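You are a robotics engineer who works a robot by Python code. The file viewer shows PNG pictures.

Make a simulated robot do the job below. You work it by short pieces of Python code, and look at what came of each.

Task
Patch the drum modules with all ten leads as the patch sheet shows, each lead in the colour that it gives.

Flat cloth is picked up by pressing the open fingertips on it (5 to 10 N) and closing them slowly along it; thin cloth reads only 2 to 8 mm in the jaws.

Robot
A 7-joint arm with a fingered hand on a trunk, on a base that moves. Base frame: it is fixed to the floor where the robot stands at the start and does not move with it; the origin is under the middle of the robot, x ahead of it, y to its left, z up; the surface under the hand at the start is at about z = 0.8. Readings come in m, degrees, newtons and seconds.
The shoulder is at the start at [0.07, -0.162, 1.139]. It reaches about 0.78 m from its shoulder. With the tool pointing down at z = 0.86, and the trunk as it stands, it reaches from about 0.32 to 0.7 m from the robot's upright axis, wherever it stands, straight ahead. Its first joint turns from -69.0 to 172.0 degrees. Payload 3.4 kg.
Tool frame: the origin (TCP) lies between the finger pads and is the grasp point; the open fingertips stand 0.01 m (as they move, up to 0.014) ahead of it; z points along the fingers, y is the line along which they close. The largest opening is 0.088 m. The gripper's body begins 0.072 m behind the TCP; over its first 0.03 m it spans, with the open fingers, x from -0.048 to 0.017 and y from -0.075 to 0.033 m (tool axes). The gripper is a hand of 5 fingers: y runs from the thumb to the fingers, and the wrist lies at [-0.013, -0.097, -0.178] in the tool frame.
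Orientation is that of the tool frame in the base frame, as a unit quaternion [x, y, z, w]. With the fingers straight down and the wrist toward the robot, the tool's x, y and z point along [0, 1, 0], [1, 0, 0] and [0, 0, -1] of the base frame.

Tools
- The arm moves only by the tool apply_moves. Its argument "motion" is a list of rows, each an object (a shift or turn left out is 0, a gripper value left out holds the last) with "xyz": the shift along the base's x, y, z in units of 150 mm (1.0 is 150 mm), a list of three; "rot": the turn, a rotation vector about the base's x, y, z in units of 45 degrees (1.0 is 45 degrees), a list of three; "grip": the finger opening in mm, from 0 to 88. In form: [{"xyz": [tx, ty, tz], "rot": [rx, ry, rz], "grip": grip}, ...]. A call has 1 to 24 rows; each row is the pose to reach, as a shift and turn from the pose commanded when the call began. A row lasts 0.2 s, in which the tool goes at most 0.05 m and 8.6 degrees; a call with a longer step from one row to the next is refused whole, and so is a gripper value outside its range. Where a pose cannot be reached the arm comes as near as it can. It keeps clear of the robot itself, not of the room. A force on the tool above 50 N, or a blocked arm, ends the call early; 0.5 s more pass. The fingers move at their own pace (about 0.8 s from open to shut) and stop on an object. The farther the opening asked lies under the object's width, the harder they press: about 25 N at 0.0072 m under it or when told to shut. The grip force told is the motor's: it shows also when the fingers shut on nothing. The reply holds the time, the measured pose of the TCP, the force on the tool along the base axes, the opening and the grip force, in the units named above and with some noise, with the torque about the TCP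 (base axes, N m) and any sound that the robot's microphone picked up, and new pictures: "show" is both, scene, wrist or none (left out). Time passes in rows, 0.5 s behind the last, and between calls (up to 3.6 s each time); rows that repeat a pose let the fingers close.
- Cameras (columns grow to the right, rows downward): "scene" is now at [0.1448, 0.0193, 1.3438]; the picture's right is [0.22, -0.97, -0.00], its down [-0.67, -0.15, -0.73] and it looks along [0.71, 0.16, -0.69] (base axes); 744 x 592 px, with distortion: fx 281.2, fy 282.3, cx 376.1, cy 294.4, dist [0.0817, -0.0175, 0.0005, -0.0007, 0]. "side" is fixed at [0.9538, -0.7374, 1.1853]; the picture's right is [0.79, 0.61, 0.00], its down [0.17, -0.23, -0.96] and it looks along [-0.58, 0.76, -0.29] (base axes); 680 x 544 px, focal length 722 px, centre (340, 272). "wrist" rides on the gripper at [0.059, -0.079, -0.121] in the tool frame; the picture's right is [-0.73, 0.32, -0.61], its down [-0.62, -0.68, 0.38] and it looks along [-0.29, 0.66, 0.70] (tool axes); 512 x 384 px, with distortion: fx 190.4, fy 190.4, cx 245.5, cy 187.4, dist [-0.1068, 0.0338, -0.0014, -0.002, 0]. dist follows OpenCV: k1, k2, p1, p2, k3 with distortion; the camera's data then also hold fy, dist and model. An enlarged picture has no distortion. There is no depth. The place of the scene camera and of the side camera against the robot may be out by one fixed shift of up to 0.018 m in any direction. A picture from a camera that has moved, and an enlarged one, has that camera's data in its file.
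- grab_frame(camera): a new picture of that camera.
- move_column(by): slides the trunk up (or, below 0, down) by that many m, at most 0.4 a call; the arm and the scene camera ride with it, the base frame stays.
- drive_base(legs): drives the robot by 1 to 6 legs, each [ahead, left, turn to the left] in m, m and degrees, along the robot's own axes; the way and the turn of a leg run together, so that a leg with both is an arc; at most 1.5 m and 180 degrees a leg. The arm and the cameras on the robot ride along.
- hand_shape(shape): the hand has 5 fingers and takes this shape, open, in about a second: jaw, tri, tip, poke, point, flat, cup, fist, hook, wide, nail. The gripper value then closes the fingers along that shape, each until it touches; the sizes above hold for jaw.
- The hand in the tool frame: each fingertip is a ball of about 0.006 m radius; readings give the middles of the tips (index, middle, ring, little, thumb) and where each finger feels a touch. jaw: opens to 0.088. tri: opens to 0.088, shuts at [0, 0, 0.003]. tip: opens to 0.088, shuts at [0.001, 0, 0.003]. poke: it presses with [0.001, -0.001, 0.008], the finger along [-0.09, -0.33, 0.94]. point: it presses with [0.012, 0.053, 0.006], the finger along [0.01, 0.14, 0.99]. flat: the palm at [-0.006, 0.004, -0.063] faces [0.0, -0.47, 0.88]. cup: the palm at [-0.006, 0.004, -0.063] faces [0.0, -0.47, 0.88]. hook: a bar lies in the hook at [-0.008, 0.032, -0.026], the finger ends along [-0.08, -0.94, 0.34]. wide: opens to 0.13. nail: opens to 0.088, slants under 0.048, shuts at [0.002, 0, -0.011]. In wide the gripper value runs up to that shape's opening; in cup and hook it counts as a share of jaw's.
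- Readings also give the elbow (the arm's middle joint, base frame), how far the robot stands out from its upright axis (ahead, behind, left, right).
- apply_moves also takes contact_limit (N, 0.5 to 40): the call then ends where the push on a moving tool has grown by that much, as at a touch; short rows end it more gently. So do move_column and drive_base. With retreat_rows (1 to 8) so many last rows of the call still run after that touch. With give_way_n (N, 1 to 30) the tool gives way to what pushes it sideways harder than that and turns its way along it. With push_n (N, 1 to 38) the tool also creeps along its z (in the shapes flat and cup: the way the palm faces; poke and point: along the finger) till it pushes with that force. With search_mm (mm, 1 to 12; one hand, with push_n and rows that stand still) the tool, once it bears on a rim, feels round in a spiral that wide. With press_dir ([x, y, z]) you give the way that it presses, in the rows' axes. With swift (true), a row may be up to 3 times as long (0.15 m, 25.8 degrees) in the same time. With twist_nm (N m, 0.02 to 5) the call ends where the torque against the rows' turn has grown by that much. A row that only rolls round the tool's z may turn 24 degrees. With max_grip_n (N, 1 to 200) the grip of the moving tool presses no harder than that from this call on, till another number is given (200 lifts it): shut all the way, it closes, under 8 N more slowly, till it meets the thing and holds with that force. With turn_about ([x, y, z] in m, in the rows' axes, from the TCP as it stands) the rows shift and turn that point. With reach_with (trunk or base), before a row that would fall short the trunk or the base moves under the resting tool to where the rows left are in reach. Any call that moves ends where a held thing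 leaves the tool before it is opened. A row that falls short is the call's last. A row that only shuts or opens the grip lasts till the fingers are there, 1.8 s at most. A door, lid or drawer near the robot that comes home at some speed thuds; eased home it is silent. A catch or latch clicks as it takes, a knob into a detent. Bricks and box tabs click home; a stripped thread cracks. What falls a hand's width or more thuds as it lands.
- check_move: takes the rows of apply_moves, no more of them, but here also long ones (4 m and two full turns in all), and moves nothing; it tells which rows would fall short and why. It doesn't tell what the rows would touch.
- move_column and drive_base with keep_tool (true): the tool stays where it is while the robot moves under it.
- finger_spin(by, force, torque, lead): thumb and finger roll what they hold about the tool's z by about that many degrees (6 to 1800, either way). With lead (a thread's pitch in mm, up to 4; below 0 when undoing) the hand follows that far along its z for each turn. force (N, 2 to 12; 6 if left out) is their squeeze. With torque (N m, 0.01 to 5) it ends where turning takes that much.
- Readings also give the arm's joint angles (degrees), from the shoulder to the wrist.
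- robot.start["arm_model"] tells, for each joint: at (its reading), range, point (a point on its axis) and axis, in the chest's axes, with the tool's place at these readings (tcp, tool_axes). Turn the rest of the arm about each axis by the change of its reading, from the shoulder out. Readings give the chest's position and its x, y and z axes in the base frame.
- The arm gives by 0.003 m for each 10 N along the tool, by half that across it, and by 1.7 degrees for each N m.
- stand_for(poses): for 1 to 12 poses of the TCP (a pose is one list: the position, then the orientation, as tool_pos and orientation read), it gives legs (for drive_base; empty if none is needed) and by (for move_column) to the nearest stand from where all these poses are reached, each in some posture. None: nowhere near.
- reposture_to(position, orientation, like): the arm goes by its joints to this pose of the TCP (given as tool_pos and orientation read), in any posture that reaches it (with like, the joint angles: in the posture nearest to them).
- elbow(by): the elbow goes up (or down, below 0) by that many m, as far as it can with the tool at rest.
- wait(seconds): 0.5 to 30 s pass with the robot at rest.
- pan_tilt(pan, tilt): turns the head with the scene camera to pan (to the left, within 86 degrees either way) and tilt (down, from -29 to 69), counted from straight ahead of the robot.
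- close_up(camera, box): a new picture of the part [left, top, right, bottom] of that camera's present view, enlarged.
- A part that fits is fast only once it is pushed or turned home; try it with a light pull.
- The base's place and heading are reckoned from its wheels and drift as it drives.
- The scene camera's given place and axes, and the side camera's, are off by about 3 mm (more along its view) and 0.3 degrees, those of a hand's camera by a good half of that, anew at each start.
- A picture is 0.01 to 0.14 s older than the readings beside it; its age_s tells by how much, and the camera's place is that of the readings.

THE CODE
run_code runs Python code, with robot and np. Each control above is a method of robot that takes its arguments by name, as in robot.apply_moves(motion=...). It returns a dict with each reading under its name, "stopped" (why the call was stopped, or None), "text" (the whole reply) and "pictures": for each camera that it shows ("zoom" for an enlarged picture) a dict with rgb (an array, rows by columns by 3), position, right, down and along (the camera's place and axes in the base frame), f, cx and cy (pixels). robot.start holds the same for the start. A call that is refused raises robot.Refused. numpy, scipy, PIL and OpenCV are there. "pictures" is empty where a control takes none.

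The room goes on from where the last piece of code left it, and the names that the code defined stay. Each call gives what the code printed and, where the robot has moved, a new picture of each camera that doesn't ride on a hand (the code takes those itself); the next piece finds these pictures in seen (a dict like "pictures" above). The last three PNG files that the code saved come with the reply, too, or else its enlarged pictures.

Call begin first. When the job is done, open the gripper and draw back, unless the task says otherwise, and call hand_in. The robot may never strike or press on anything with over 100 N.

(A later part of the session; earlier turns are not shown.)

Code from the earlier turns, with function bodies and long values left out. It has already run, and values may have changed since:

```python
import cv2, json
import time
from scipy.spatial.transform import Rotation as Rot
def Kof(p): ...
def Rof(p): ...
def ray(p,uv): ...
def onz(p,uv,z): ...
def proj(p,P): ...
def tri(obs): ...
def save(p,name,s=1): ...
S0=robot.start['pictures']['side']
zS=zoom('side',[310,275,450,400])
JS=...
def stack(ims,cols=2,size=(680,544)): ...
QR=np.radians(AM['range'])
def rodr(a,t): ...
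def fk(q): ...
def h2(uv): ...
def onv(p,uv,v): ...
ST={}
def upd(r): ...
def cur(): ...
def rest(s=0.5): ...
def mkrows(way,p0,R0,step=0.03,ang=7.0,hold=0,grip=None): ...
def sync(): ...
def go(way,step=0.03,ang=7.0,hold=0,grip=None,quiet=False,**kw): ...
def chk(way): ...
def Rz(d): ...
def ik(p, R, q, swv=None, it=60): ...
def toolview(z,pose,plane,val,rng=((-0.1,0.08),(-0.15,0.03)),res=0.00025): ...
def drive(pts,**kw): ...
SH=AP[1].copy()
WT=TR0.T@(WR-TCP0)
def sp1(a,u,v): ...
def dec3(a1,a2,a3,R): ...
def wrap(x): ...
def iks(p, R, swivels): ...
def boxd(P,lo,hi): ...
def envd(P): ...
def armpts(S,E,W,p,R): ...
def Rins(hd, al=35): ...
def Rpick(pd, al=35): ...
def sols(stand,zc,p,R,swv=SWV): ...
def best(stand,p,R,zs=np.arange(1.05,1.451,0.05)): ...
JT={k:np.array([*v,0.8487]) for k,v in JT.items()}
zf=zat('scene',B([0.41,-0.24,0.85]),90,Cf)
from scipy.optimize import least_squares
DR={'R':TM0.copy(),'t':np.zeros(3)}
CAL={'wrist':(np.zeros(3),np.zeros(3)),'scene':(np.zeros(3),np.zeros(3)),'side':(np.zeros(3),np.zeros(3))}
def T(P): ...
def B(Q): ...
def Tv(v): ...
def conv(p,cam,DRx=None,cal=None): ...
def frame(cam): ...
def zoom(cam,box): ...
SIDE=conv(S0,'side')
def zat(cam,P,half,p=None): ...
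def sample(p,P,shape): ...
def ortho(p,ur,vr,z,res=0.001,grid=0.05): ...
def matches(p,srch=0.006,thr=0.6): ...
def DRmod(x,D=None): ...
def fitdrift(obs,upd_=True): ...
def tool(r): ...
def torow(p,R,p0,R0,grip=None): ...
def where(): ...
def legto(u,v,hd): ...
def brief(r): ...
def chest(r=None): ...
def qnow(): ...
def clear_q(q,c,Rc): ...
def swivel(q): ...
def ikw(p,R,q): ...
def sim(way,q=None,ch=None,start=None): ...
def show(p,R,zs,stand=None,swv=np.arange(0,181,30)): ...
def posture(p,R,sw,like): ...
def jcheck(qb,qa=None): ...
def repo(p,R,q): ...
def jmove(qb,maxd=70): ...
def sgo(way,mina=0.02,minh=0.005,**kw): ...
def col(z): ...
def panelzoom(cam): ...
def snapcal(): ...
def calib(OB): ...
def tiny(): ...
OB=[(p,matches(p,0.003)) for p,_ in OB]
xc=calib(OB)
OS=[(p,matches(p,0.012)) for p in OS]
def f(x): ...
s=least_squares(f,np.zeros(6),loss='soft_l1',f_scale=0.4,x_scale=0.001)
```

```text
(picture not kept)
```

```python
from scipy import ndimage as ndi
def cmask(rgb,color):
    a=cv2.GaussianBlur(rgb.astype('f4'),(0,0),0.7)+4;R,G,Bc=a[...,0],a[...,1],a[...,2]
    if color=='b': return (Bc/G>1.33)&(Bc/R>1.7)
    if color=='r': return (R/G>2.25)&(R/Bc>2.4)
    if color=='y': return (G/Bc>2.1)&(R/G>1.1)&(R/G<1.75)
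def sdf(p,color):
    k='sdf'+color
    if k not in p:
        m=ndi.binary_opening(ndi.binary_closing(cmask(p['rgb'],color),iterations=1),iterations=1)
        p[k]=cv2.GaussianBlur((ndi.distance_transform_edt(~m)-ndi.distance_transform_edt(m)+np.where(m,0.5,-0.5)).astype('f4'),(0,0),1.0)
    return p[k]
def edgepts(F,d,C):
    w=F-0.012*d-C;w/=np.linalg.norm(w);n=np.cross(d,w);n/=np.linalg.norm(n);m=np.cross(n,d)
    dp=d-w*(d@w)
    if m@dp<0: m=-m
    s=np.linspace(0.001,0.022,12)[:,None];t=np.linspace(0.027,0.033,4)[:,None];rt=0.0039-(t-0.024)*0.125
    ph=np.radians([20,35,50,60,120,130,145,160])[:,None]
    return np.r_[F-s*d+0.005*n,F-s*d-0.005*n,F-t*d+rt*n,F-t*d-rt*n,F+0.005*(np.cos(ph)*n+np.sin(ph)*m)]
def handcaps(w=0.010):
    e=w/2-0.005
    L=[((0,-11.5-e*1e3,3),(0,-20-e*700,-14),7),((0,-20-e*700,-14),(3,-26,-41),8),((3,-26,-41),(8,-22,-75),12),
       ((0,11+e*1e3,3),(1,17+e*800,-8),6.3),((1,17+e*800,-8),(3,24+e*500,-24),6.5),((3,24+e*500,-24),(7,27,-66),7),
       ((-11,25,-23),(-8,2,-24),6.5),((-8,2,-24),(-7,-3,-40),6),((-11,25,-23),(-9,27,-66),7),
       ((-26,21,-27),(-22,-2,-29),6.5),((-22,-2,-29),(-20,-6,-46),6),((-26,21,-27),(-26,23,-66),7),
       ((-38,12,-36),(-33,-3,-36),6.5),((-33,-3,-36),(-31,-7,-52),6),((-38,12,-36),(-40,16,-68),7),
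       ((-12,5,-75),(-12,-30,-100),33),((-12,-30,-100),(-13,-97,-178),40)]
    P=[];r=[]
    for a,b,rr in L:
        a=np.array(a)/1e3;b=np.array(b)/1e3;n=int(np.linalg.norm(b-a)/(rr*0.0005))+2
        P+=list(np.linspace(a,b,n));r+=[rr/1e3]*n
    return np.array(P),np.array(r)
def hidden(X,C,pose,w=0.010):
    P,r=handcaps(w);P=P@pose[1].T+pose[0];v=X-C;L=np.linalg.norm(v,axis=1);v=v/L[:,None]
    t=v@(P-C).T;d2=((P-C)**2).sum(1)[None]-t*t
    return ((d2<(r[None]+0.0007)**2)&(t<L[:,None]+0.001)).any(1)
def pproj(p,X):
    if p.get('dist',None) is not None: return proj(p,X)
    c=(X-p['position'])@Rof(p).T;return np.c_[c[:,0]/c[:,2]*p['f']+p['cx'],c[:,1]/c[:,2]*p.get('fy',p['f'])+p['cy']]
def edgeres(p,color,F,d,vis=None):
    X=edgepts(F,d,p['position']);uv=pproj(p,X);D=(F-p['position'])@p['along']
    e=ndi.map_coordinates(sdf(p,color),[uv[:,1],uv[:,0]],order=1,mode='nearest')*D/p['f']*1000
    return e if vis is None else e*vis
def hdir(a,e=0): a=np.radians(a);e=np.radians(e);return np.array([np.cos(a)*np.cos(e),np.sin(a)*np.cos(e),np.sin(e)])
def fitlying(views,color,M,ang,free=False,srch=0.006,da=15):
    # M: middle of the barrel
    def un(x): d=hdir(x[2],x[4] if free else 0);return np.array([x[0]/1e3,x[1]/1e3,x[3]/1e3 if free else M[2]])+0.012*d,d
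    vis=[~hidden(edgepts(M+0.012*hdir(ang),hdir(ang),p['position']),p['position'],p['pose'],p['w']) if 'pose' in p else None for p in views]
    def f(x): return np.concatenate([edgeres(p,color,*un(x),v) for p,v in zip(views,vis)])
    cand=[]
    for a in np.linspace(-srch,srch,7)*1e3:
        for b in np.linspace(-srch,srch,7)*1e3:
            for c in np.linspace(-da,da,3):
                x=np.array([M[0]*1e3+a,M[1]*1e3+b,ang+c]+([M[2]*1e3,0] if free else []));cand.append((np.minimum(abs(f(x)),3).sum(),x))
    cand.sort(key=lambda c:c[0]);bst=None
    for _,x in cand[:5]:
        s=least_squares(f,x,loss='cauchy',f_scale=0.5,diff_step=None,x_scale=1.0,jac=lambda x:np.array([(f(x+0.05*e)-f(x-0.05*e))/0.1 for e in np.eye(len(x))]).T,max_nfev=30)
        if bst is None or s.cost<bst.cost: bst=s
    F,d=un(bst.x);return F,d,float(np.mean(np.minimum(abs(bst.fun),2)))
def overlay(p,F,d,size=(400,320),pad=0.04,extra=[]):
    im=(255*(p['rgb']/255.)**0.75).astype('u1');c=pproj(p,(F-0.008*d)[None])[0];D=(F-p['position'])@p['along'];h=pad*p['f']/D;s=size[0]/(2*h)
    A=np.array([[s,0,size[0]/2-s*c[0]],[0,s,size[1]/2-s*c[1]]]);im=cv2.warpAffine(im,A,size,flags=cv2.INTER_CUBIC)
    def dot(X,colr,r):
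        for uv in pproj(p,np.atleast_2d(X)): cv2.circle(im,tuple(int(round(t*8)) for t in A@[*uv,1]),r*8,colr,-1,cv2.LINE_AA,3)
    dot(edgepts(F,d,p['position']),(0,255,0),1);dot(F+0.014*d,(255,0,255),2)
    for X in extra: dot(X,(0,255,255),2)
    return im
def look(cam,P,rad=0.045):
    f=SIDE if cam=='side' else frame(cam);D=(np.array(P)-f['position'])@f['along'];H,W=f['rgb'].shape[:2]
    n=np.linalg.norm(np.array(P)-f['position'])/D
    z=zat(cam,P,float(np.clip(rad*f['f']/D*n,W/12,W/2.2)),f);z['pose']=cur();z['w']=ST['r']['grip_width'];return z
def ang(d): return np.degrees(np.arctan2(d[1],d[0]))
ims=[]
for M,a in [((0.489,-0.525,0.805),0),((0.150,-0.529,0.805),180),((0.536,-0.128,0.805),90)]:
    M=np.array(M);vs=[look('side',M),look('scene',M)]
    for v in ([vs[0]],[vs[1]],vs):
        F,d,e=fitlying(v,'b',M,a,free=len(v)>1);print(F-0.012*d,'ang %.1f el %.1f err %.2f'%(ang(d),np.degrees(d[2]),e))
    ims+=[overlay(p,F,d) for p in vs]
save(stack(ims,2,(400,320)),'f.png')
```

```text
[ 0.489  -0.5238  0.805 ] ang 0.6 el 0.0 err 0.16
[ 0.4884 -0.5268  0.805 ] ang 0.3 el 0.0 err 0.36
[ 0.4886 -0.5271  0.8071] ang 1.7 el -1.2 err 0.33
[ 0.145 -0.524  0.805] ang 179.3 el 0.0 err 0.21
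[ 0.1481 -0.5262  0.805 ] ang 179.7 el 0.0 err 0.53
[ 0.148  -0.527   0.8069] ang 180.0 el 0.1 err 0.45
[ 0.5364 -0.1229  0.805 ] ang 89.1 el 0.0 err 0.57
[ 0.536  -0.1259  0.805 ] ang 89.7 el 0.0 err 0.33
[ 0.5366 -0.1244  0.8038] ang 87.7 el -5.1 err 0.44
at 121 s; pictures: f.png
```

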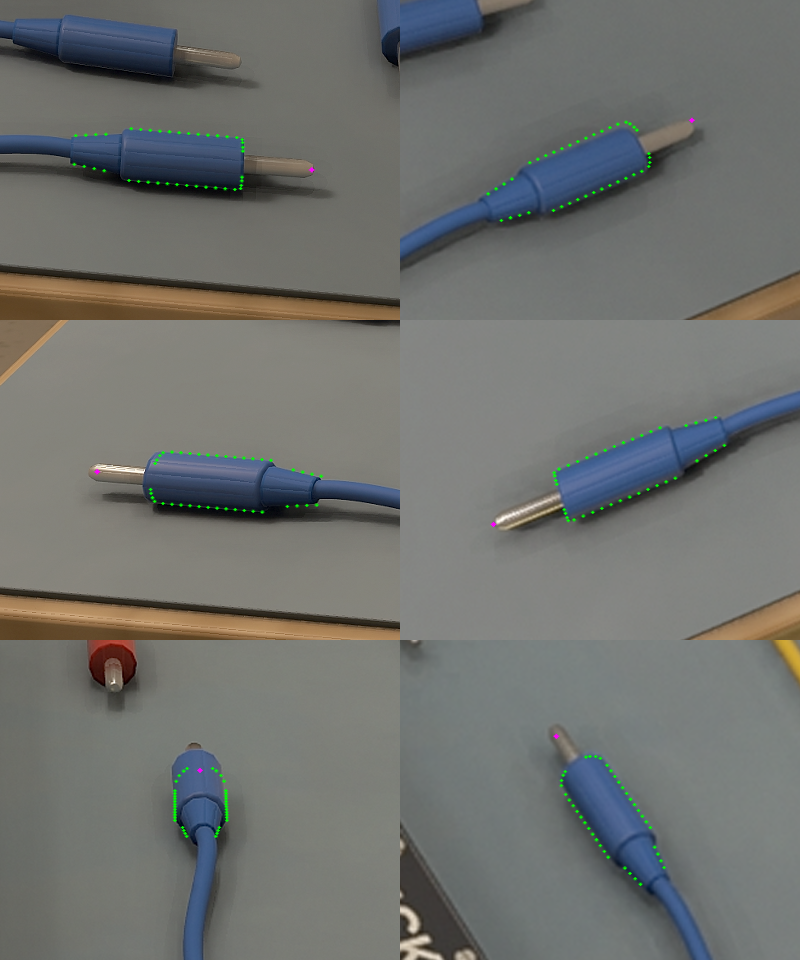

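```python
def f(x):
    q=conv(zS,'side',None,(x[:3],x[3:]));X=np.array([JT[k] for k in JS]);uv=np.array([h2(JS[k]) for k in JS])
    return np.r_[((pproj(q,X)-uv)*0.25).ravel()/0.08,x[:3]/0.004,x[3:]/0.005]
s=least_squares(f,np.zeros(6),x_scale=0.001);print(s.x[:3]*1000,np.degrees(s.x[3:]),np.abs(s.fun[:-6]).max()*0.08)
CAL['side']=(s.x[:3],s.x[3:]);SIDE=conv(S0,'side')
for M,a in [((0.489,-0.525,0.805),0),((0.150,-0.529,0.805),180),((0.536,-0.128,0.805),90),((0.612,-0.5,0.805),-90)]:
    M=np.array(M);vs=[look('side',M),look('scene',M)];c='y' if M[0]>0.6 else 'b'
    for v in ([vs[1]],vs):
        F,d,e=fitlying(v,c,M,a,free=len(v)>1);print(F-0.012*d,'ang %.1f el %.1f err %.2f'%(ang(d),np.degrees(d[2]),e))
tiny()
Pk=np.array([0.485,-0.526,0.806]);Rk=Rpick(0.5,33)
W=[(np.array([0.5,-0.42,0.97]),Rpick(0,60)),(Pk+[0,0,0.08],Rk),(Pk,Rk)]
for n in (1,2,3): print(sim(W[:n]))
print(chk(W)[:200])
print(sim(W+[(Pk+[0,0,0.12],Rk),(JT['M3']+[0.03,-0.05,0.12],Rins(85,33)),(JT['M3']+[0,0,0.02],Rins(85,33))]))
```

```text
[-2.2744  1.1276 -3.4565] [ 0.1366  0.0522 -0.0197] 0.09819687879526384
[ 0.4884 -0.5268  0.805 ] ang 0.2 el 0.0 err 0.37
[ 0.4877 -0.5273  0.8071] ang 1.0 el -0.7 err 0.30
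[ 0.1481 -0.5263  0.805 ] ang 179.7 el 0.0 err 0.53
[ 0.148 -0.527  0.807] ang 180.0 el 0.4 err 0.42
[ 0.536  -0.1259  0.805 ] ang 89.7 el 0.0 err 0.32
[ 0.5353 -0.1272  0.8065] ang 89.2 el -0.6 err 0.44
[ 0.6114 -0.5     0.805 ] ang -90.0 el 0.0 err 0.28
[ 0.6107 -0.5003  0.8064] ang -90.4 el 1.2 err 0.29
{'q': array([ 39.,  77., -67., 123.,  17., -74.,  54.]), 'arm': 0.05, 'hand': 0.14, 'marg': 5, 'err': 0.0, 'jump': 8, 'sw': 98}
{'q': array([  75.,   45., -147.,  131.,    8.,  -81.,   99.]), 'arm': 0.05, 'hand': 0.073, 'marg': 0, 'err': 0.1833, 'jump': 76, 'sw': 133}
{'q': array([  63.,   35., -147.,  107.,   11.,  -81.,  107.]), 'arm': 0.05, 'hand': -0.005, 'marg': 0, 'err': 0.1833, 'jump': 76, 'sw': 141}
would fall short: row 3, 4, 5 (row 3: joint 6 at its end (1 is at the shoulder); short by 0.04 m and 8.0 degrees; another posture of the arm reaches the last pose; with reach_with the robot looks for 
{'q': array([  71.,   49., -125.,  101.,    4.,  -61.,  171.]), 'arm': 0.05, 'hand': -0.005, 'marg': 0, 'err': 0.2071, 'jump': 76, 'sw': 120}
at 121 s; pictures: scene, side, t.png
```

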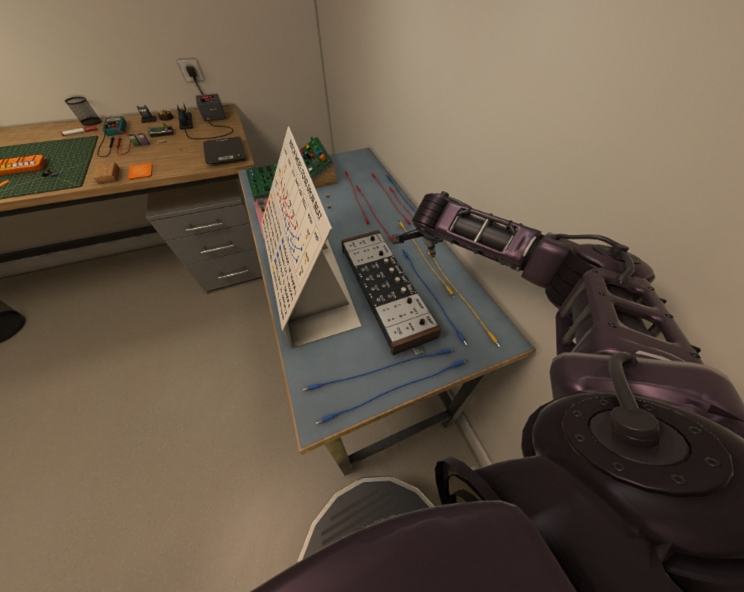

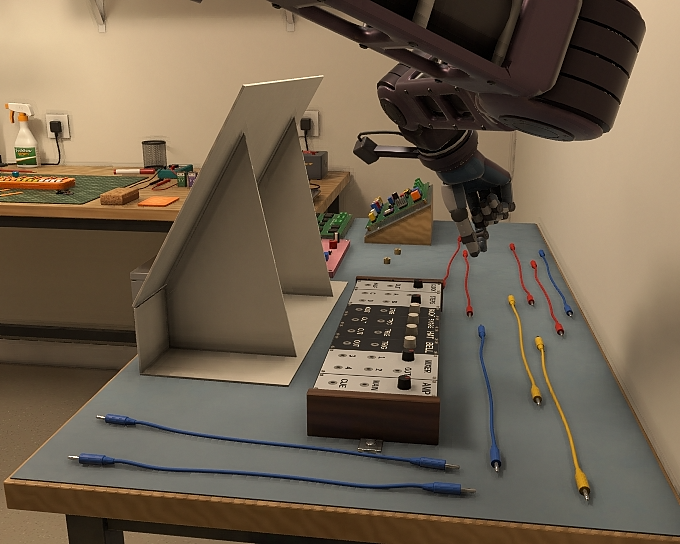

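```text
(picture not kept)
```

```python
def nodecost(q,E,c,Rc,p,R):
    P,r=armpts(c+Rc@SH,c+Rc@E,p+R@WT,p,R);d=envd(P)-r;ca=d[:-5].min()
    L=(P-c)@Rc
    sc=min((boxd(L,[-0.07,-0.1,-0.16],[0.11,0.1,0.1])-r)[5:].min(),(boxd(L,[-0.2,-0.13,-1],[-0.05,0.13,0.2])-r)[5:].min(),(boxd(L,[0.0,-0.07,0.1],[0.17,0.07,0.28])-r)[5:].min())
    m=np.degrees(np.minimum(q-QR[:,0],QR[:,1]-q));m[3]=min(m[3],np.degrees(q[3])-12)
    cost=(np.clip(1-m/25,0,1)**2).sum()*1.0+4*np.clip(1-ca/0.07,0,3)**2+3*np.clip(1-sc/0.06,0,3)**2
    return cost,ca,d[-5:].min(),sc,m.min()
def plan(way,ch=None,start=None,q0='now',swv=np.arange(-16,201,8),step=0.04,astep=12):
    c,Rc=ch or chest();start=start or cur()
    rows=mkrows(way,*start,step,astep)
    if isinstance(q0,str): q0=qnow()
    if q0 is None: rows=[start]+rows
    layers=[]
    for i,(p,R) in enumerate(rows):
        S=iks(Rc.T@(p-c),Rc.T@R,swv)
        if not S: return dict(ok=False,cost=1e9,why='no solution at row %d/%d %s'%(i,len(rows),p))
        layers.append((np.array([s[1] for s in S]),np.array([nodecost(s[1],s[2],c,Rc,p,R) for s in S])))
    prevq=None if q0 is None else q0[None];prevc=np.zeros(1);back=[]
    for Q,N in layers:
        if prevq is None: cst=N[:,0].copy();back.append(np.zeros(len(Q),int))
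        else:
            D=Q[:,None]-prevq[None];t=3*(D**2).sum(2)+10*np.clip(abs(D).max(2)-0.6,0,9)**2+prevc[None];b=t.argmin(1);cst=t.min(1)+N[:,0];back.append(b)
        prevq,prevc=Q,cst
    i=prevc.argmin();qs=[];ns=[]
    for (Q,N),b in zip(layers[::-1],back[::-1]): qs.append(Q[i]);ns.append(N[i]);i=b[i]
    qs=np.array(qs[::-1]);ns=np.array(ns[::-1]);allq=qs if q0 is None else np.r_[q0[None],qs]
    jump=np.degrees(abs(np.diff(allq,axis=0)).max()) if len(allq)>1 else 0
    return dict(ok=True,cost=round(float(prevc.min()),1),rows=rows,qs=qs,arm=round(float(ns[:,1].min()),3),hand=round(float(ns[:,2].min()),3),self=round(float(ns[:,3].min()),3),marg=round(ns[:,4].min()),jump=round(jump),q0=np.degrees(qs[0]).round(0),q1=np.degrees(qs[-1]).round(0))
def ps(P): return {k:v for k,v in P.items() if k not in('rows','qs')}
def run(P,tol=0.012,mina=0.02,minh=0.003):
    assert P['ok'],P
    assert P['arm']>=mina and P['hand']>=minh and P['self']>0.0,ps(P)
    c,Rc=chest();qs=P['qs'];i=-1;n=len(qs);pos=np.array([fk(qnow())[0]]+[fk(q)[0] for q in qs])
    while i<n-1:
        qa=qnow();j=i+1
        for k in range(i+2,n):
            if np.degrees(abs(qs[k]-qa)).max()>70: break
            seg=pos[i+1:k+2];dense=np.concatenate([np.linspace(a,b,6) for a,b in zip(seg[:-1],seg[1:])])
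            qq=[qa+(qs[k]-qa)*a for a in np.linspace(0.1,0.9,7)]
            if max(np.linalg.norm(dense-fk(q)[0],axis=1).min() for q in qq)>tol: break
            cl=np.min([clear_q(q,c,Rc) for q in qq],axis=0)
            if cl[0]<min(mina+0.01,P['arm']) or cl[1]<min(0.03,P['hand']): break
            j=k
        p,R=P['rows'][j]
        r=upd(robot.reposture_to(position=[float(x) for x in B(p)],orientation=[float(x) for x in Rot.from_matrix(DR['R'].T@R).as_quat()],like=[float(x) for x in np.degrees(qs[j])]))
        sync()
        if r['stopped'] or np.linalg.norm(cur()[0]-p)>0.006 or np.degrees(abs(qnow()-qs[j])).max()>25:
            print(r['text']);print('planned',np.degrees(qs[j]).round(0),p);raise RuntimeError('hop failed')
        ST['cmd']=(np.array(p),R);i=j
    brief(r);return r
def chz(z):
    c,Rc=chest();return np.array([c[0],c[1],z]),Rc
t0=time.time()
for z in (1.25,1.3,1.35):
    print(z,ps(plan([(Pk+[0,0,0.12],Rk),(JT['M3']+[0.03,-0.05,0.12],Rins(85,33)),(JT['M3']+[0,0,0.02],Rins(85,33))],chz(z),(Pk,Rk),None)))
print(time.time()-t0)
P=plan(W[:2]);print(ps(P))
```

```text
1.25 {'ok': True, 'cost': 141.0, 'arm': 0.081, 'hand': 0.023, 'self': -0.012, 'marg': 0, 'jump': 162, 'q0': array([-26.,  17.,  -5., 111., -51., -61.,  14.]), 'q1': array([ 21.,  50., -48., 107.,   2., -66., 123.])}
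1.3 {'ok': True, 'cost': 11.4, 'arm': 0.116, 'hand': 0.023, 'self': 0.039, 'marg': 0, 'jump': 17, 'q0': array([-23.,  15.,  -7.,  98., -58., -56.,  24.]), 'q1': array([  1.,  11.,   1.,  98.,  -7., -54.,  73.])}
1.35 {'ok': True, 'cost': 4.8, 'arm': 0.119, 'hand': 0.023, 'self': 0.052, 'marg': 9, 'jump': 12, 'q0': array([-19.,  14.,  -9.,  83., -66., -51.,  36.]), 'q1': array([  1.,  15.,  -6.,  87., -11., -45.,  84.])}
1.502075433731079
{'ok': True, 'cost': 13.2, 'arm': 0.07, 'hand': 0.08, 'self': 0.055, 'marg': 0, 'jump': 45, 'q0': array([ 43.,  61., -54.,  97.,  28., -77.,  51.]), 'q1': array([-27.,  18.,  -3., 121., -46., -67.,   6.])}
at 121 s; pictures: none, as the robot has not moved
```

```python
col(1.35)
P=plan([(np.array([0.5,-0.42,1.0]),Rpick(20,60)),(Pk+[0,0,0.14],Rk),(Pk+[0,0,0.06],Rk)]);print(ps(P))
run(P)
r=go([ST['cmd']],grip=22,hold=3)
M=np.array([0.4877,-0.5273,0.807])
vs=[look('side',M),look('wrist',M)]
for v in ([vs[1]],vs):
    F,d,e=fitlying(v,'b',M,0,free=len(v)>1);print(F-0.012*d,'ang %.1f el %.1f err %.2f'%(ang(d),np.degrees(d[2]),e))
save(stack([overlay(p,F,d) for p in vs]+[frame('wrist')],3,(400,320)),'f.png');print(r['fingertips'])
```

```text
{'ok': True, 'cost': 6.5, 'arm': 0.068, 'hand': 0.066, 'self': 0.053, 'marg': 8, 'jump': 22, 'q0': array([ 39.,  62., -51.,  98.,  27., -73.,  48.]), 'q1': array([-24.,  16.,  -7., 101., -56., -57.,  22.])}
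t=130 tcp [ 0.4851 -0.5257  0.8661] F [ 0.4 -0.7  0.1] w 0.0115 g 0.0 elb [ 0.382 -0.866  1.062] q [-24, 15, -5, 101, -57, -56, 21] 
t=131 tcp [ 0.4853 -0.5257  0.8664] F [ 0.3  0.2 -0.8] w 0.0222 g 0.0 elb [ 0.382 -0.866  1.062] q [-24, 15, -5, 101, -57, -56, 21] 
[ 0.4885 -0.5261  0.807 ] ang 1.1 el 0.0 err 0.55
[ 0.4877 -0.5236  0.8045] ang 10.4 el -8.2 err 0.36
[[0.0, 0.016, 0.0029], [-0.0072, -0.0032, -0.0396], [-0.0206, -0.0059, -0.047], [-0.0297, -0.007, -0.0517], [-0.001, -0.0178, 0.0018]]
at 131 s; pictures: scene, side, f.png
```

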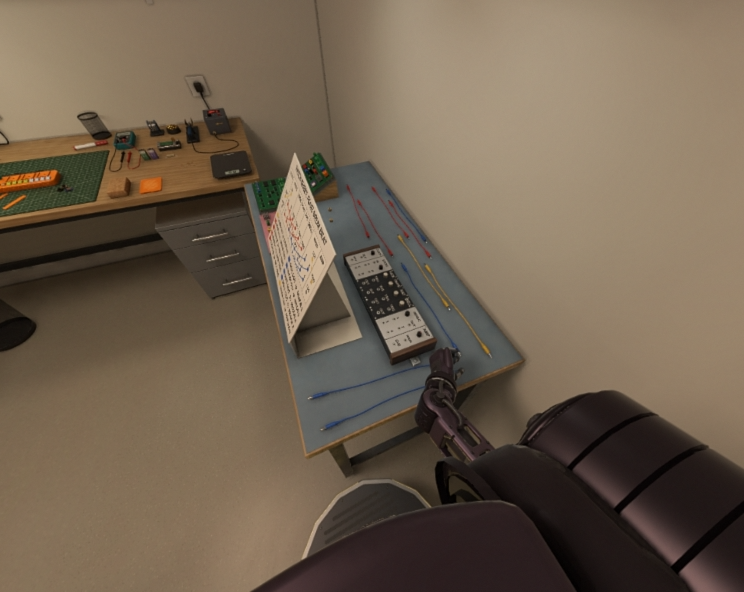

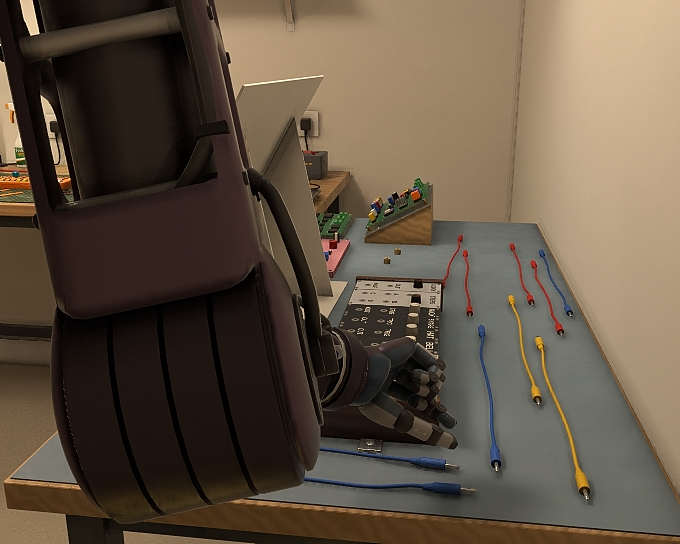

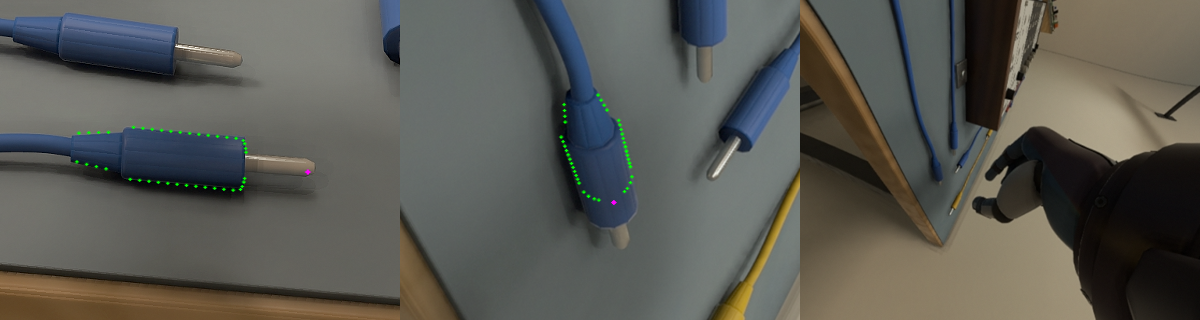

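```python
p=vs[1];F0=M+0.012*hdir(0.7);d0=hdir(0.7)
for name,X in [('front',F0-0.003*d0),('mid',M),('back',M-0.015*d0),('mat',M+[0,-0.015,0]),('mat2',M+[0,0.015,0])]:
    u,v=pproj(p,X[None])[0].astype(int);print(name,p['rgb'][v-2:v+3,u-2:u+3].mean((0,1)).round(0))
m=cmask(p['rgb'],'b')
a=cv2.GaussianBlur(p['rgb'].astype('f4'),(0,0),0.7)+4
save(stack([overlay(p,F0,d0),np.dstack([m*255]*3).astype('u1'),cv2.applyColorMap(np.clip((a[...,2]/a[...,1]-0.8)*255,0,255).astype('u1'),cv2.COLORMAP_JET)[...,::-1].copy()],3,(400,320)),'f.png')
```

```text
front [26. 35. 53.]
mid [26. 38. 60.]
back [18. 35. 62.]
mat [55. 59. 57.]
mat2 [72. 78. 75.]
at 131 s; pictures: f.png
```

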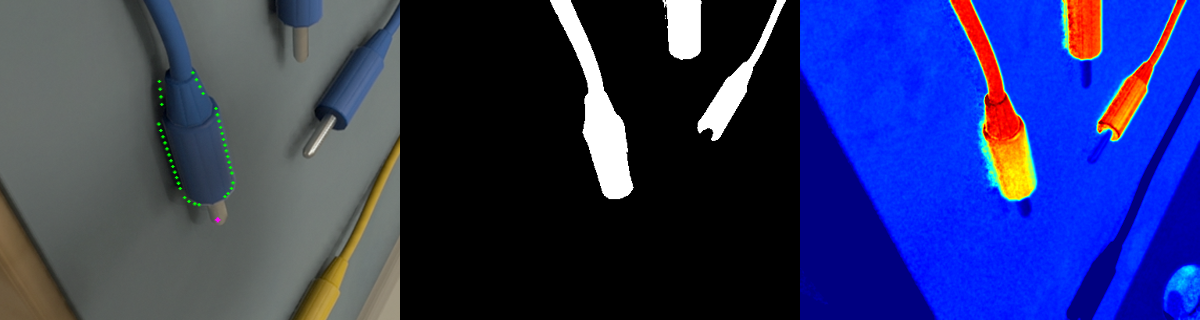

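```python
PIN=np.array([0.0004,-0.0005,0.003])
def cmask(rgb,color):
    a=cv2.GaussianBlur(rgb.astype('f4'),(0,0),0.7)+4;R,G,Bc=a[...,0],a[...,1],a[...,2]
    if color=='b': return (Bc/G>1.29)&(Bc/R>1.5)
    if color=='r': return (R/G>2.1)&(R/Bc>2.3)
    if color=='y': return (G/Bc>2.1)&(R/G>1.1)&(R/G<1.75)
def raw(way,step=0.03,ang=7.0,hold=0,grip=None,**kw):
    p0,R0=ST['cmd'];rows=mkrows(way,p0,R0,step,ang,hold);assert len(rows)<=24,len(rows)
    r=upd(robot.apply_moves(motion=[torow(p,R,p0,R0,grip) for p,R in rows],**kw))
    if r['stopped'] or kw.get('push_n'): sync()
    else: ST['cmd']=rows[-1]
    return r
def pinch(): p,R=cur();return p+R@PIN
F,d,e=fitlying([look('wrist',M)],'b',M,0);print(F-0.012*d,ang(d),e)
G=F-0.017*d;Rk=Rpick(ang(d),33);G[2]=0.816
r=go([(G-Rk@PIN,Rk)],step=0.015,hold=1)
G[2]=0.803
r=raw([(G-Rk@PIN,Rk)],step=0.001,contact_limit=2);print(r['text']);print(pinch())
save(stack([look('side',M),look('wrist',M,0.04)],2,(680,544)),'f.png')
```

```text
[ 0.4884 -0.5263  0.807 ] 0.8709617251505067 0.31538883716573557
t=132 tcp [ 0.4815 -0.5263  0.8178] F [ 0.2  0.8 -1.2] w 0.0222 g 0.1 elb [ 0.369 -0.851  1.056] q [-20, 12, -7, 88, -65, -51, 32] 
clock: 134.5
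tool_pos: [0.66, -0.2142, 0.8077]
orientation: [-0.241, 0.845, 0.132, 0.459]
force: [0.5, -0.2, 1.0]
wrist_torque: [0.05, 0.01, 0.01]
grip_width: 0.0223
grasp_force: 0.2
shape: tip
fingertips: [[0.0, 0.016, 0.0029], [-0.0072, -0.0032, -0.0396], [-0.0206, -0.0059, -0.047], [-0.0297, -0.007, -0.0517], [-0.002, -0.0179, 0.0024]]
touch: [[0.0023, 0.0176, 0.0099], -, -, -, [0.0037, -0.0203, 0.0097]]
joint angles: [-19.3, 12.4, -7.0, 85.3, -66.4, -50.5, 34.0]
elbow: [0.7298, -0.5451, 1.0515]
joints allow a turn about the tool's z of: [70.0, -90.0]
trunk travel left (down, up): [-0.833, 0.107]
robot x, y, heading: [0.5392, -0.6643, 123.9]
stands out: [0.351, 0.261, 0.261, 0.364]
chest position: [0.5433, -0.6672, 1.3471]
chest axes: [[-0.5567, 0.8307, 0.0005], [-0.8307, -0.5567, 0.0014], [0.0015, 0.0003, 1.0]]
head pan, tilt: [-24.9, 52.1]
stopped in row 9: the force on the tool changed by as much as was asked; the commanded pose now lies on the row's line, as far along as the tool got
[ 0.4832 -0.5268  0.8086]
at 135 s; pictures: scene, side, f.png
```

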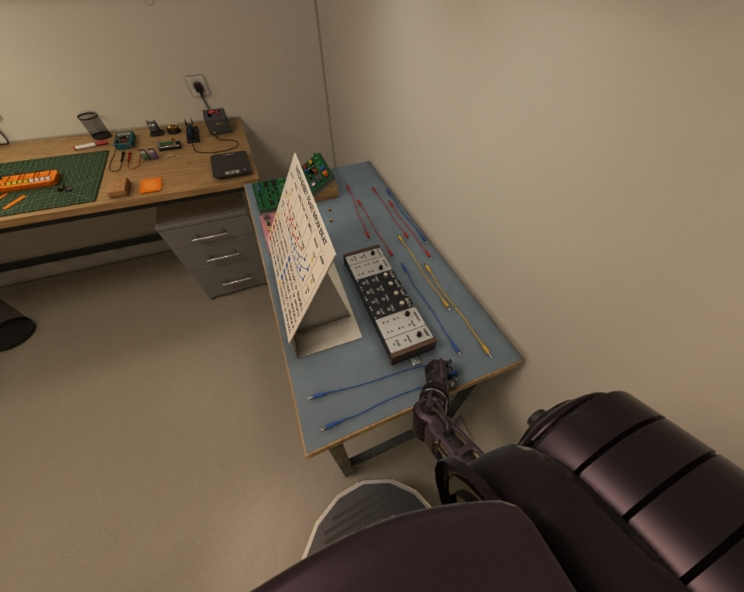

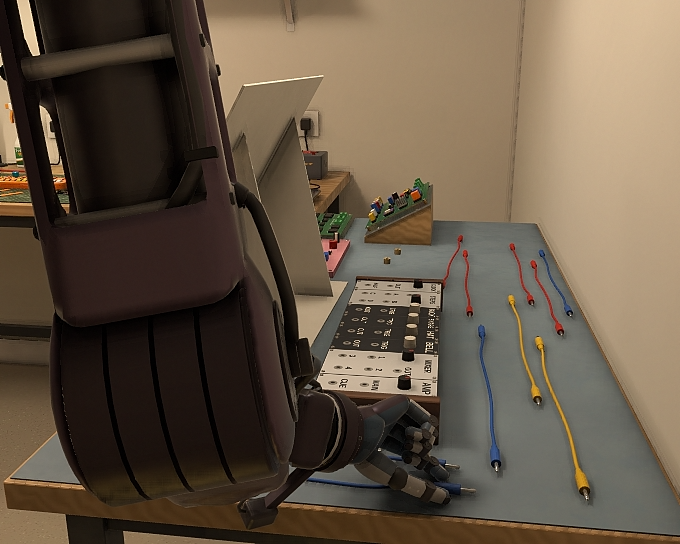

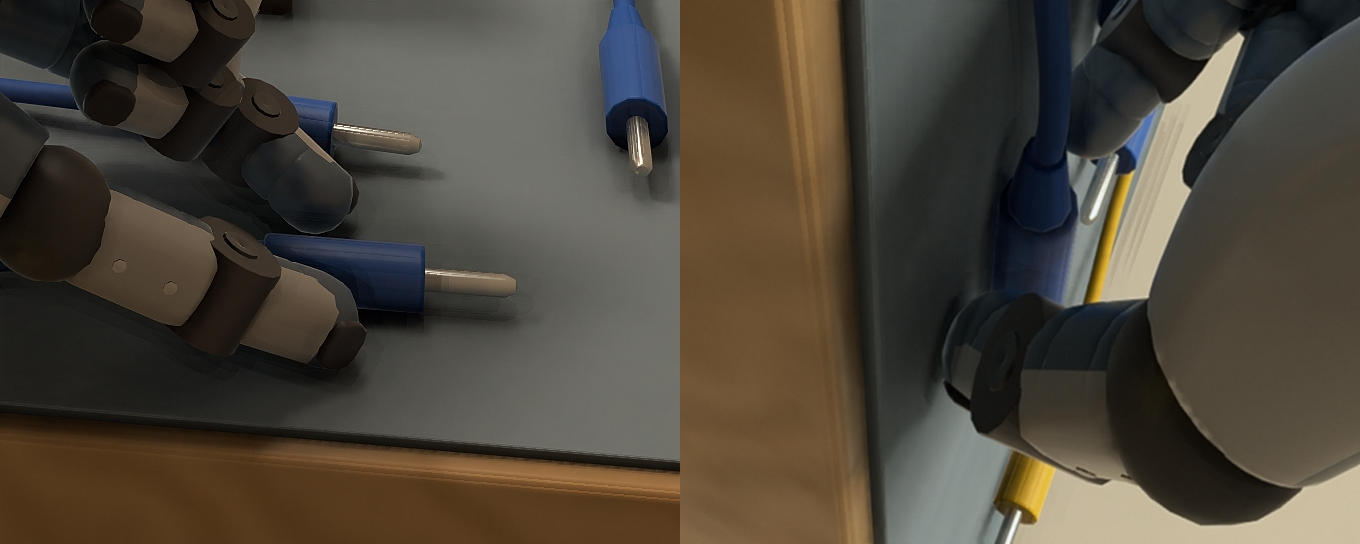

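```python
def info(r): print('w %.4f g %.1f'%(r['grip_width'],r['grasp_force']),'F',Tv(r['force']).round(1),'tips',r['fingertips'][0],r['fingertips'][4],'touch',r.get('touch'),r['stopped'] or '')
r=raw([ST['cmd']],grip=0,max_grip_n=15);info(r)
r=rest(0.6);info(r)
p,R=cur();HP=((F-p)@R,d@R);print('plug in tool',HP)
p,R=ST['cmd']
r=raw([(p+[0,0,0.04],R)],step=0.008,hold=1);info(r)
vs=[look('side',pinch()),look('wrist',pinch(),0.04)]
p,R=cur()
save(stack([overlay(v,p+R@HP[0],R@HP[1],(680,544),0.045) for v in vs],2,(680,544)),'f.png')
```

```text
w 0.0094 g 0.1 F [0.8 0.3 2.9] tips [0.0002, 0.0119, 0.0042] [0.0002, -0.0108, 0.0021] touch [[0.0033, 0.0135, 0.0107], None, None, None, [0.0028, -0.0125, 0.009]] 
w 0.0033 g 15.0 F [1.4 1.7 3.4] tips [0.0015, 0.0085, 0.0038] [0.0003, -0.0085, 0.0021] touch [[0.0014, 0.0047, 0.0046], None, None, None, [0.0014, -0.0051, 0.0024]] 
plug in tool (array([-0.0069, -0.0011,  0.0174]), array([-0.5446, -0.0031,  0.8387]))
w 0.0015 g 6.4 F [-0.1  0.2  0.2] tips [0.0015, 0.0085, 0.0038] [-0.0001, -0.0088, 0.0034] touch [[0.0007, 0.0037, 0.0047], None, None, None, [0.001, -0.0046, 0.0033]]
at 138 s; pictures: scene, side, f.png
```

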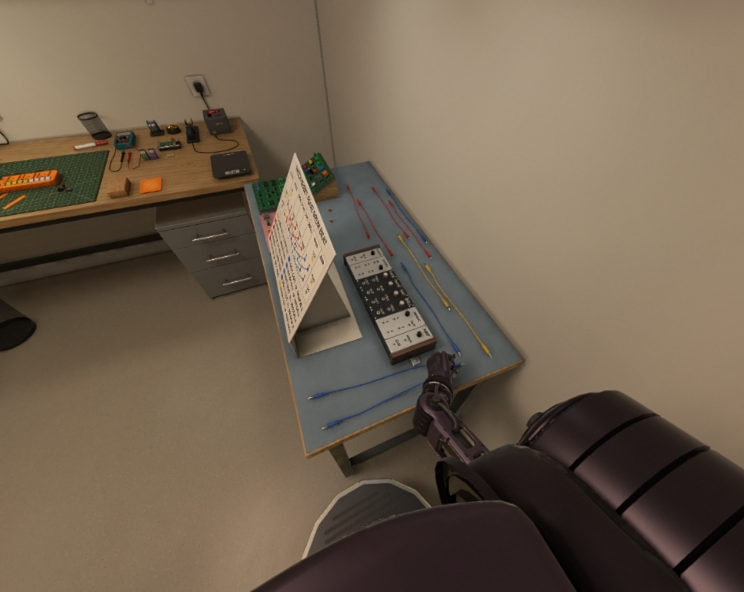

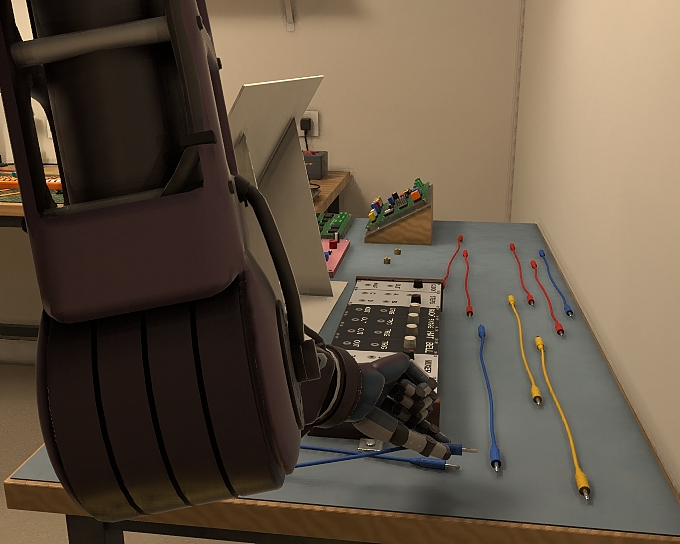

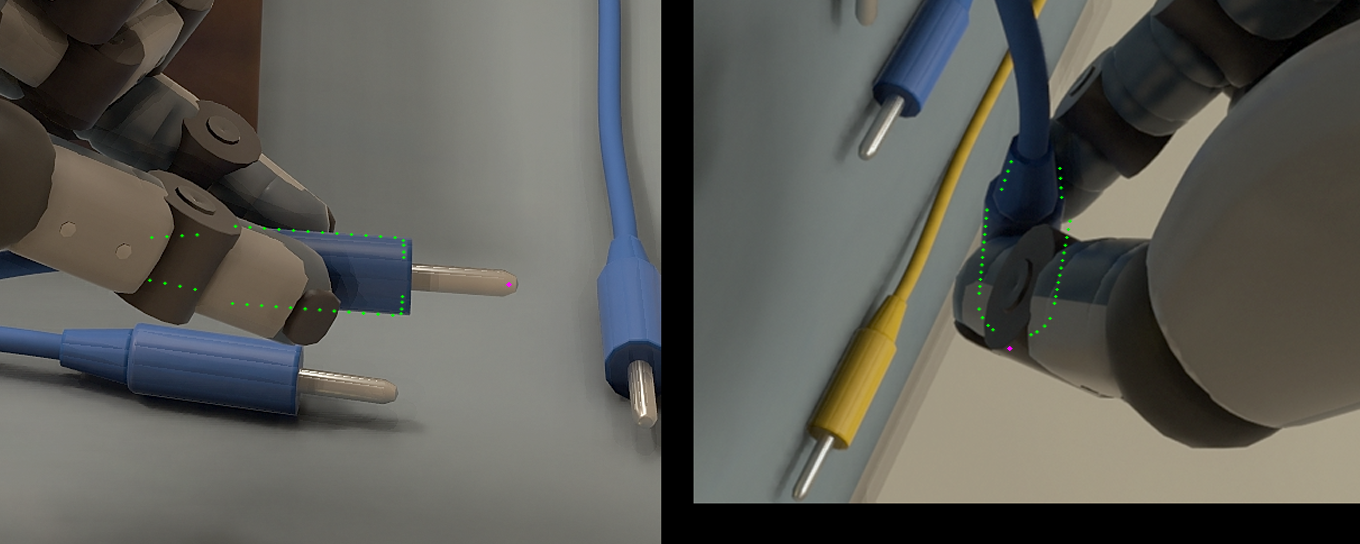

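```python
r=rest(1.0);info(r)
p,R=ST['cmd']
P=plan([(p+[0,0,0.06],R),(np.array([0.42,-0.42,0.96]),Rins(85,33)),(JT['M3']+[0,0,0.09],Rins(85,33))],swv=np.arange(32,201,8));print(ps(P))
r=run(P);info(r)
r=rest(0.6);info(r)
vs=[look('side',pinch()),look('wrist',pinch(),0.04),look('scene',pinch())]
p,R=cur()
save(stack([overlay(v,p+R@HP[0],R@HP[1],(500,400),0.045) for v in vs],3,(500,400)),'f.png')
```

```text
w 0.0015 g 6.9 F [-0.5  0.4 -0.3] tips [0.0015, 0.0085, 0.0038] [-0.0001, -0.0088, 0.0034] touch [[0.0006, 0.0046, 0.0044], None, None, None, [0.0018, -0.0052, 0.0029]] 
{'ok': True, 'cost': 3.2, 'arm': 0.179, 'hand': 0.076, 'self': 0.054, 'marg': 12, 'jump': 8, 'q0': array([-24.,  17.,  -7., 105., -55., -59.,  20.]), 'q1': array([  2.,  23., -11., 102.,  -5., -60.,  87.])}
clock: 143.0
tool_pos: [0.4927, -0.1265, 0.9423]
orientation: [0.184, 0.942, 0.053, -0.276]
force: [1.1, 0.0, 0.1]
wrist_torque: [-0.01, 0.0, -0.04]
grip_width: 0.0
grasp_force: 12.4
shape: tip
fingertips: [[0.0011, 0.0046, 0.0044], [-0.0061, -0.0033, -0.0406], [-0.0214, -0.0053, -0.0473], [-0.0299, -0.0066, -0.0528], [0.0, -0.0045, 0.0024]]
joint angles: [-4.2, 23.9, -5.2, 108.8, -3.2, -61.1, 84.0]
elbow: [0.7318, -0.446, 1.0625]
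trunk travel left (down, up): [-0.833, 0.107]
robot x, y, heading: [0.5392, -0.6643, 123.9]
stands out: [0.492, 0.261, 0.261, 0.351]
chest position: [0.5427, -0.6661, 1.3463]
chest axes: [[-0.5567, 0.8307, 0.0], [-0.8307, -0.5567, 0.0017], [0.0014, 0.001, 1.0]]
head pan, tilt: [-24.9, 52.1]
stopped: the held thing left the tool; the commanded pose is now the measured one
planned [ -4.  23.  -4. 108.  -3. -60.  83.] [ 0.3833 -0.3637  0.9458]
Traceback (most recent call last):
  File "code34", line 5, in <module>
    r=run(P);info(r)
  File "code29", line 49, in run
    print(r['text']);print('planned',np.degrees(qs[j]).round(0),p);raise RuntimeError('hop failed')
                                                                   ^^^^^^^^^^^^^^^^^^^^^^^^^^^^^^^^
RuntimeError: hop failed
at 143 s; pictures: scene, side
```

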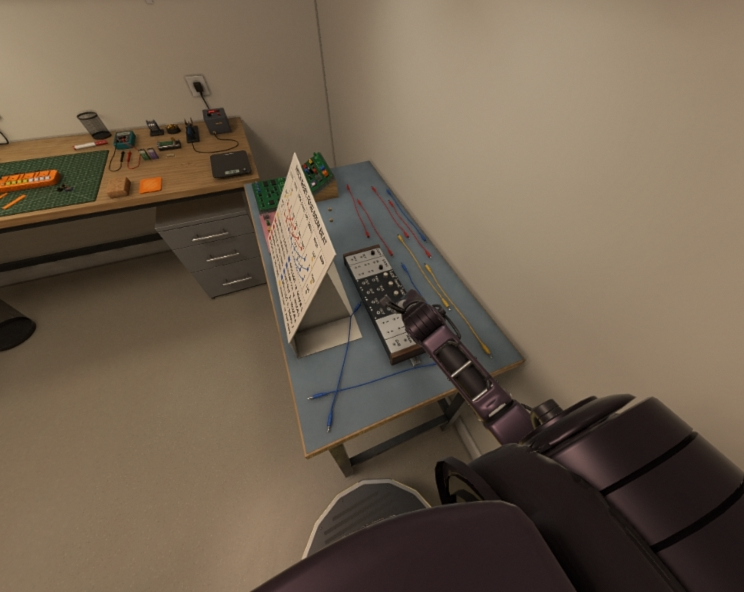

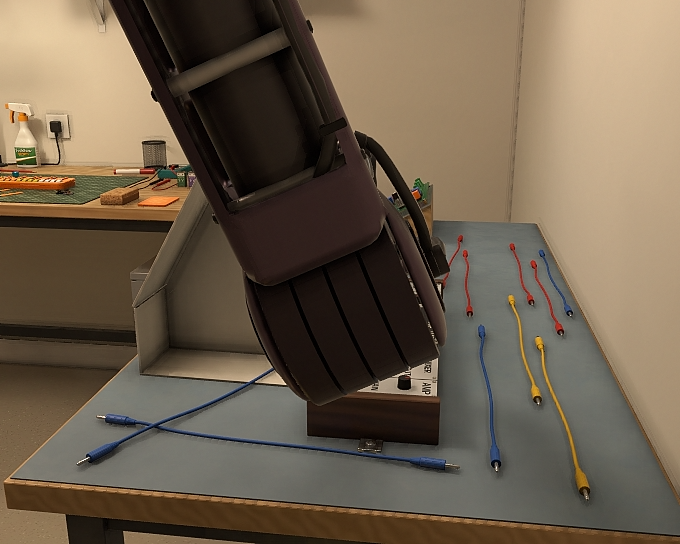

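```python
w=frame('wrist');a=zat('scene',[0.33,-0.33,0.85],70)
save(stack([w,a],2,(744,592)),'f.png')
```

```text
at 144 s; pictures: f.png
```

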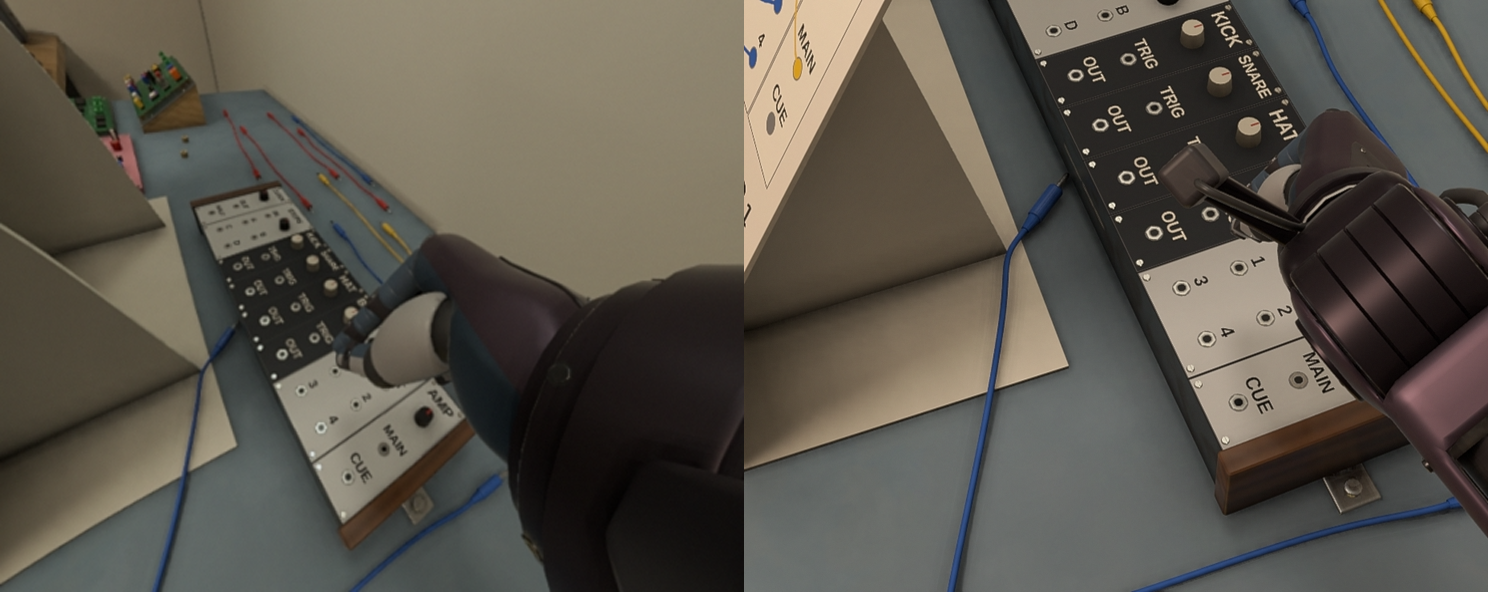

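```python
def grip(g,n=2,**kw):
    r=raw([ST['cmd']],grip=g,hold=n-1,**kw);return r
def touchdown(G,Rk,lim=2,z0=0.815,z1=0.803):
    G=G.copy();G[2]=z0
    sgo([(G-Rk@PIN,Rk)],step=0.015,hold=1,quiet=True,minh=-0.002)
    G[2]=z1
    r=raw([(G-Rk@PIN,Rk)],step=0.001,contact_limit=lim);print('touch at',pinch(),Tv(r['force']).round(1),bool(r['stopped']));return r
grip(22,max_grip_n=200)
M=np.array([0.474,-0.489,0.807]);Rk=Rpick(-7,35)
P=plan([(np.array([0.44,-0.46,0.96]),Rpick(20,70)),(M+[0,0,0.13],Rk),(M+[0,0,0.07],Rk)]);print(ps(P));run(P);rest()
vs=[look('wrist',M)]
F,d,e=fitlying(vs,'b',M,-7);print(F-0.012*d,ang(d),e)
Rk=Rpick(ang(d),35);G=F-0.014*d
print(sim([(G*[1,1,0]+[0,0,0.8085]-Rk@PIN,Rk)]))
save(overlay(vs[0],F,d),'f.png')
```

```text
{'ok': True, 'cost': 4.7, 'arm': 0.118, 'hand': 0.049, 'self': 0.046, 'marg': 11, 'jump': 17, 'q0': array([ -6.,  29.,  -7., 111.,  -0., -60.,  77.]), 'q1': array([-14.,   9.,  -3.,  99., -54., -62.,  15.])}
t=150 tcp [ 0.4731 -0.4898  0.8761] F [ 0.9 -0.2 -0.3] w 0.0224 g 0.1 elb [ 0.346 -0.824  1.044] q [-14, 8, -2, 98, -55, -61, 15] 
[ 0.4738 -0.4864  0.807 ] -5.782698327627385 0.25322939036205117
{'q': array([-10.,   7.,  -4.,  79., -64., -54.,  30.]), 'arm': 0.075, 'hand': -0.002, 'marg': 23, 'err': 0.0, 'jump': 7, 'sw': 15}
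at 151 s; pictures: scene, side, f.png
```

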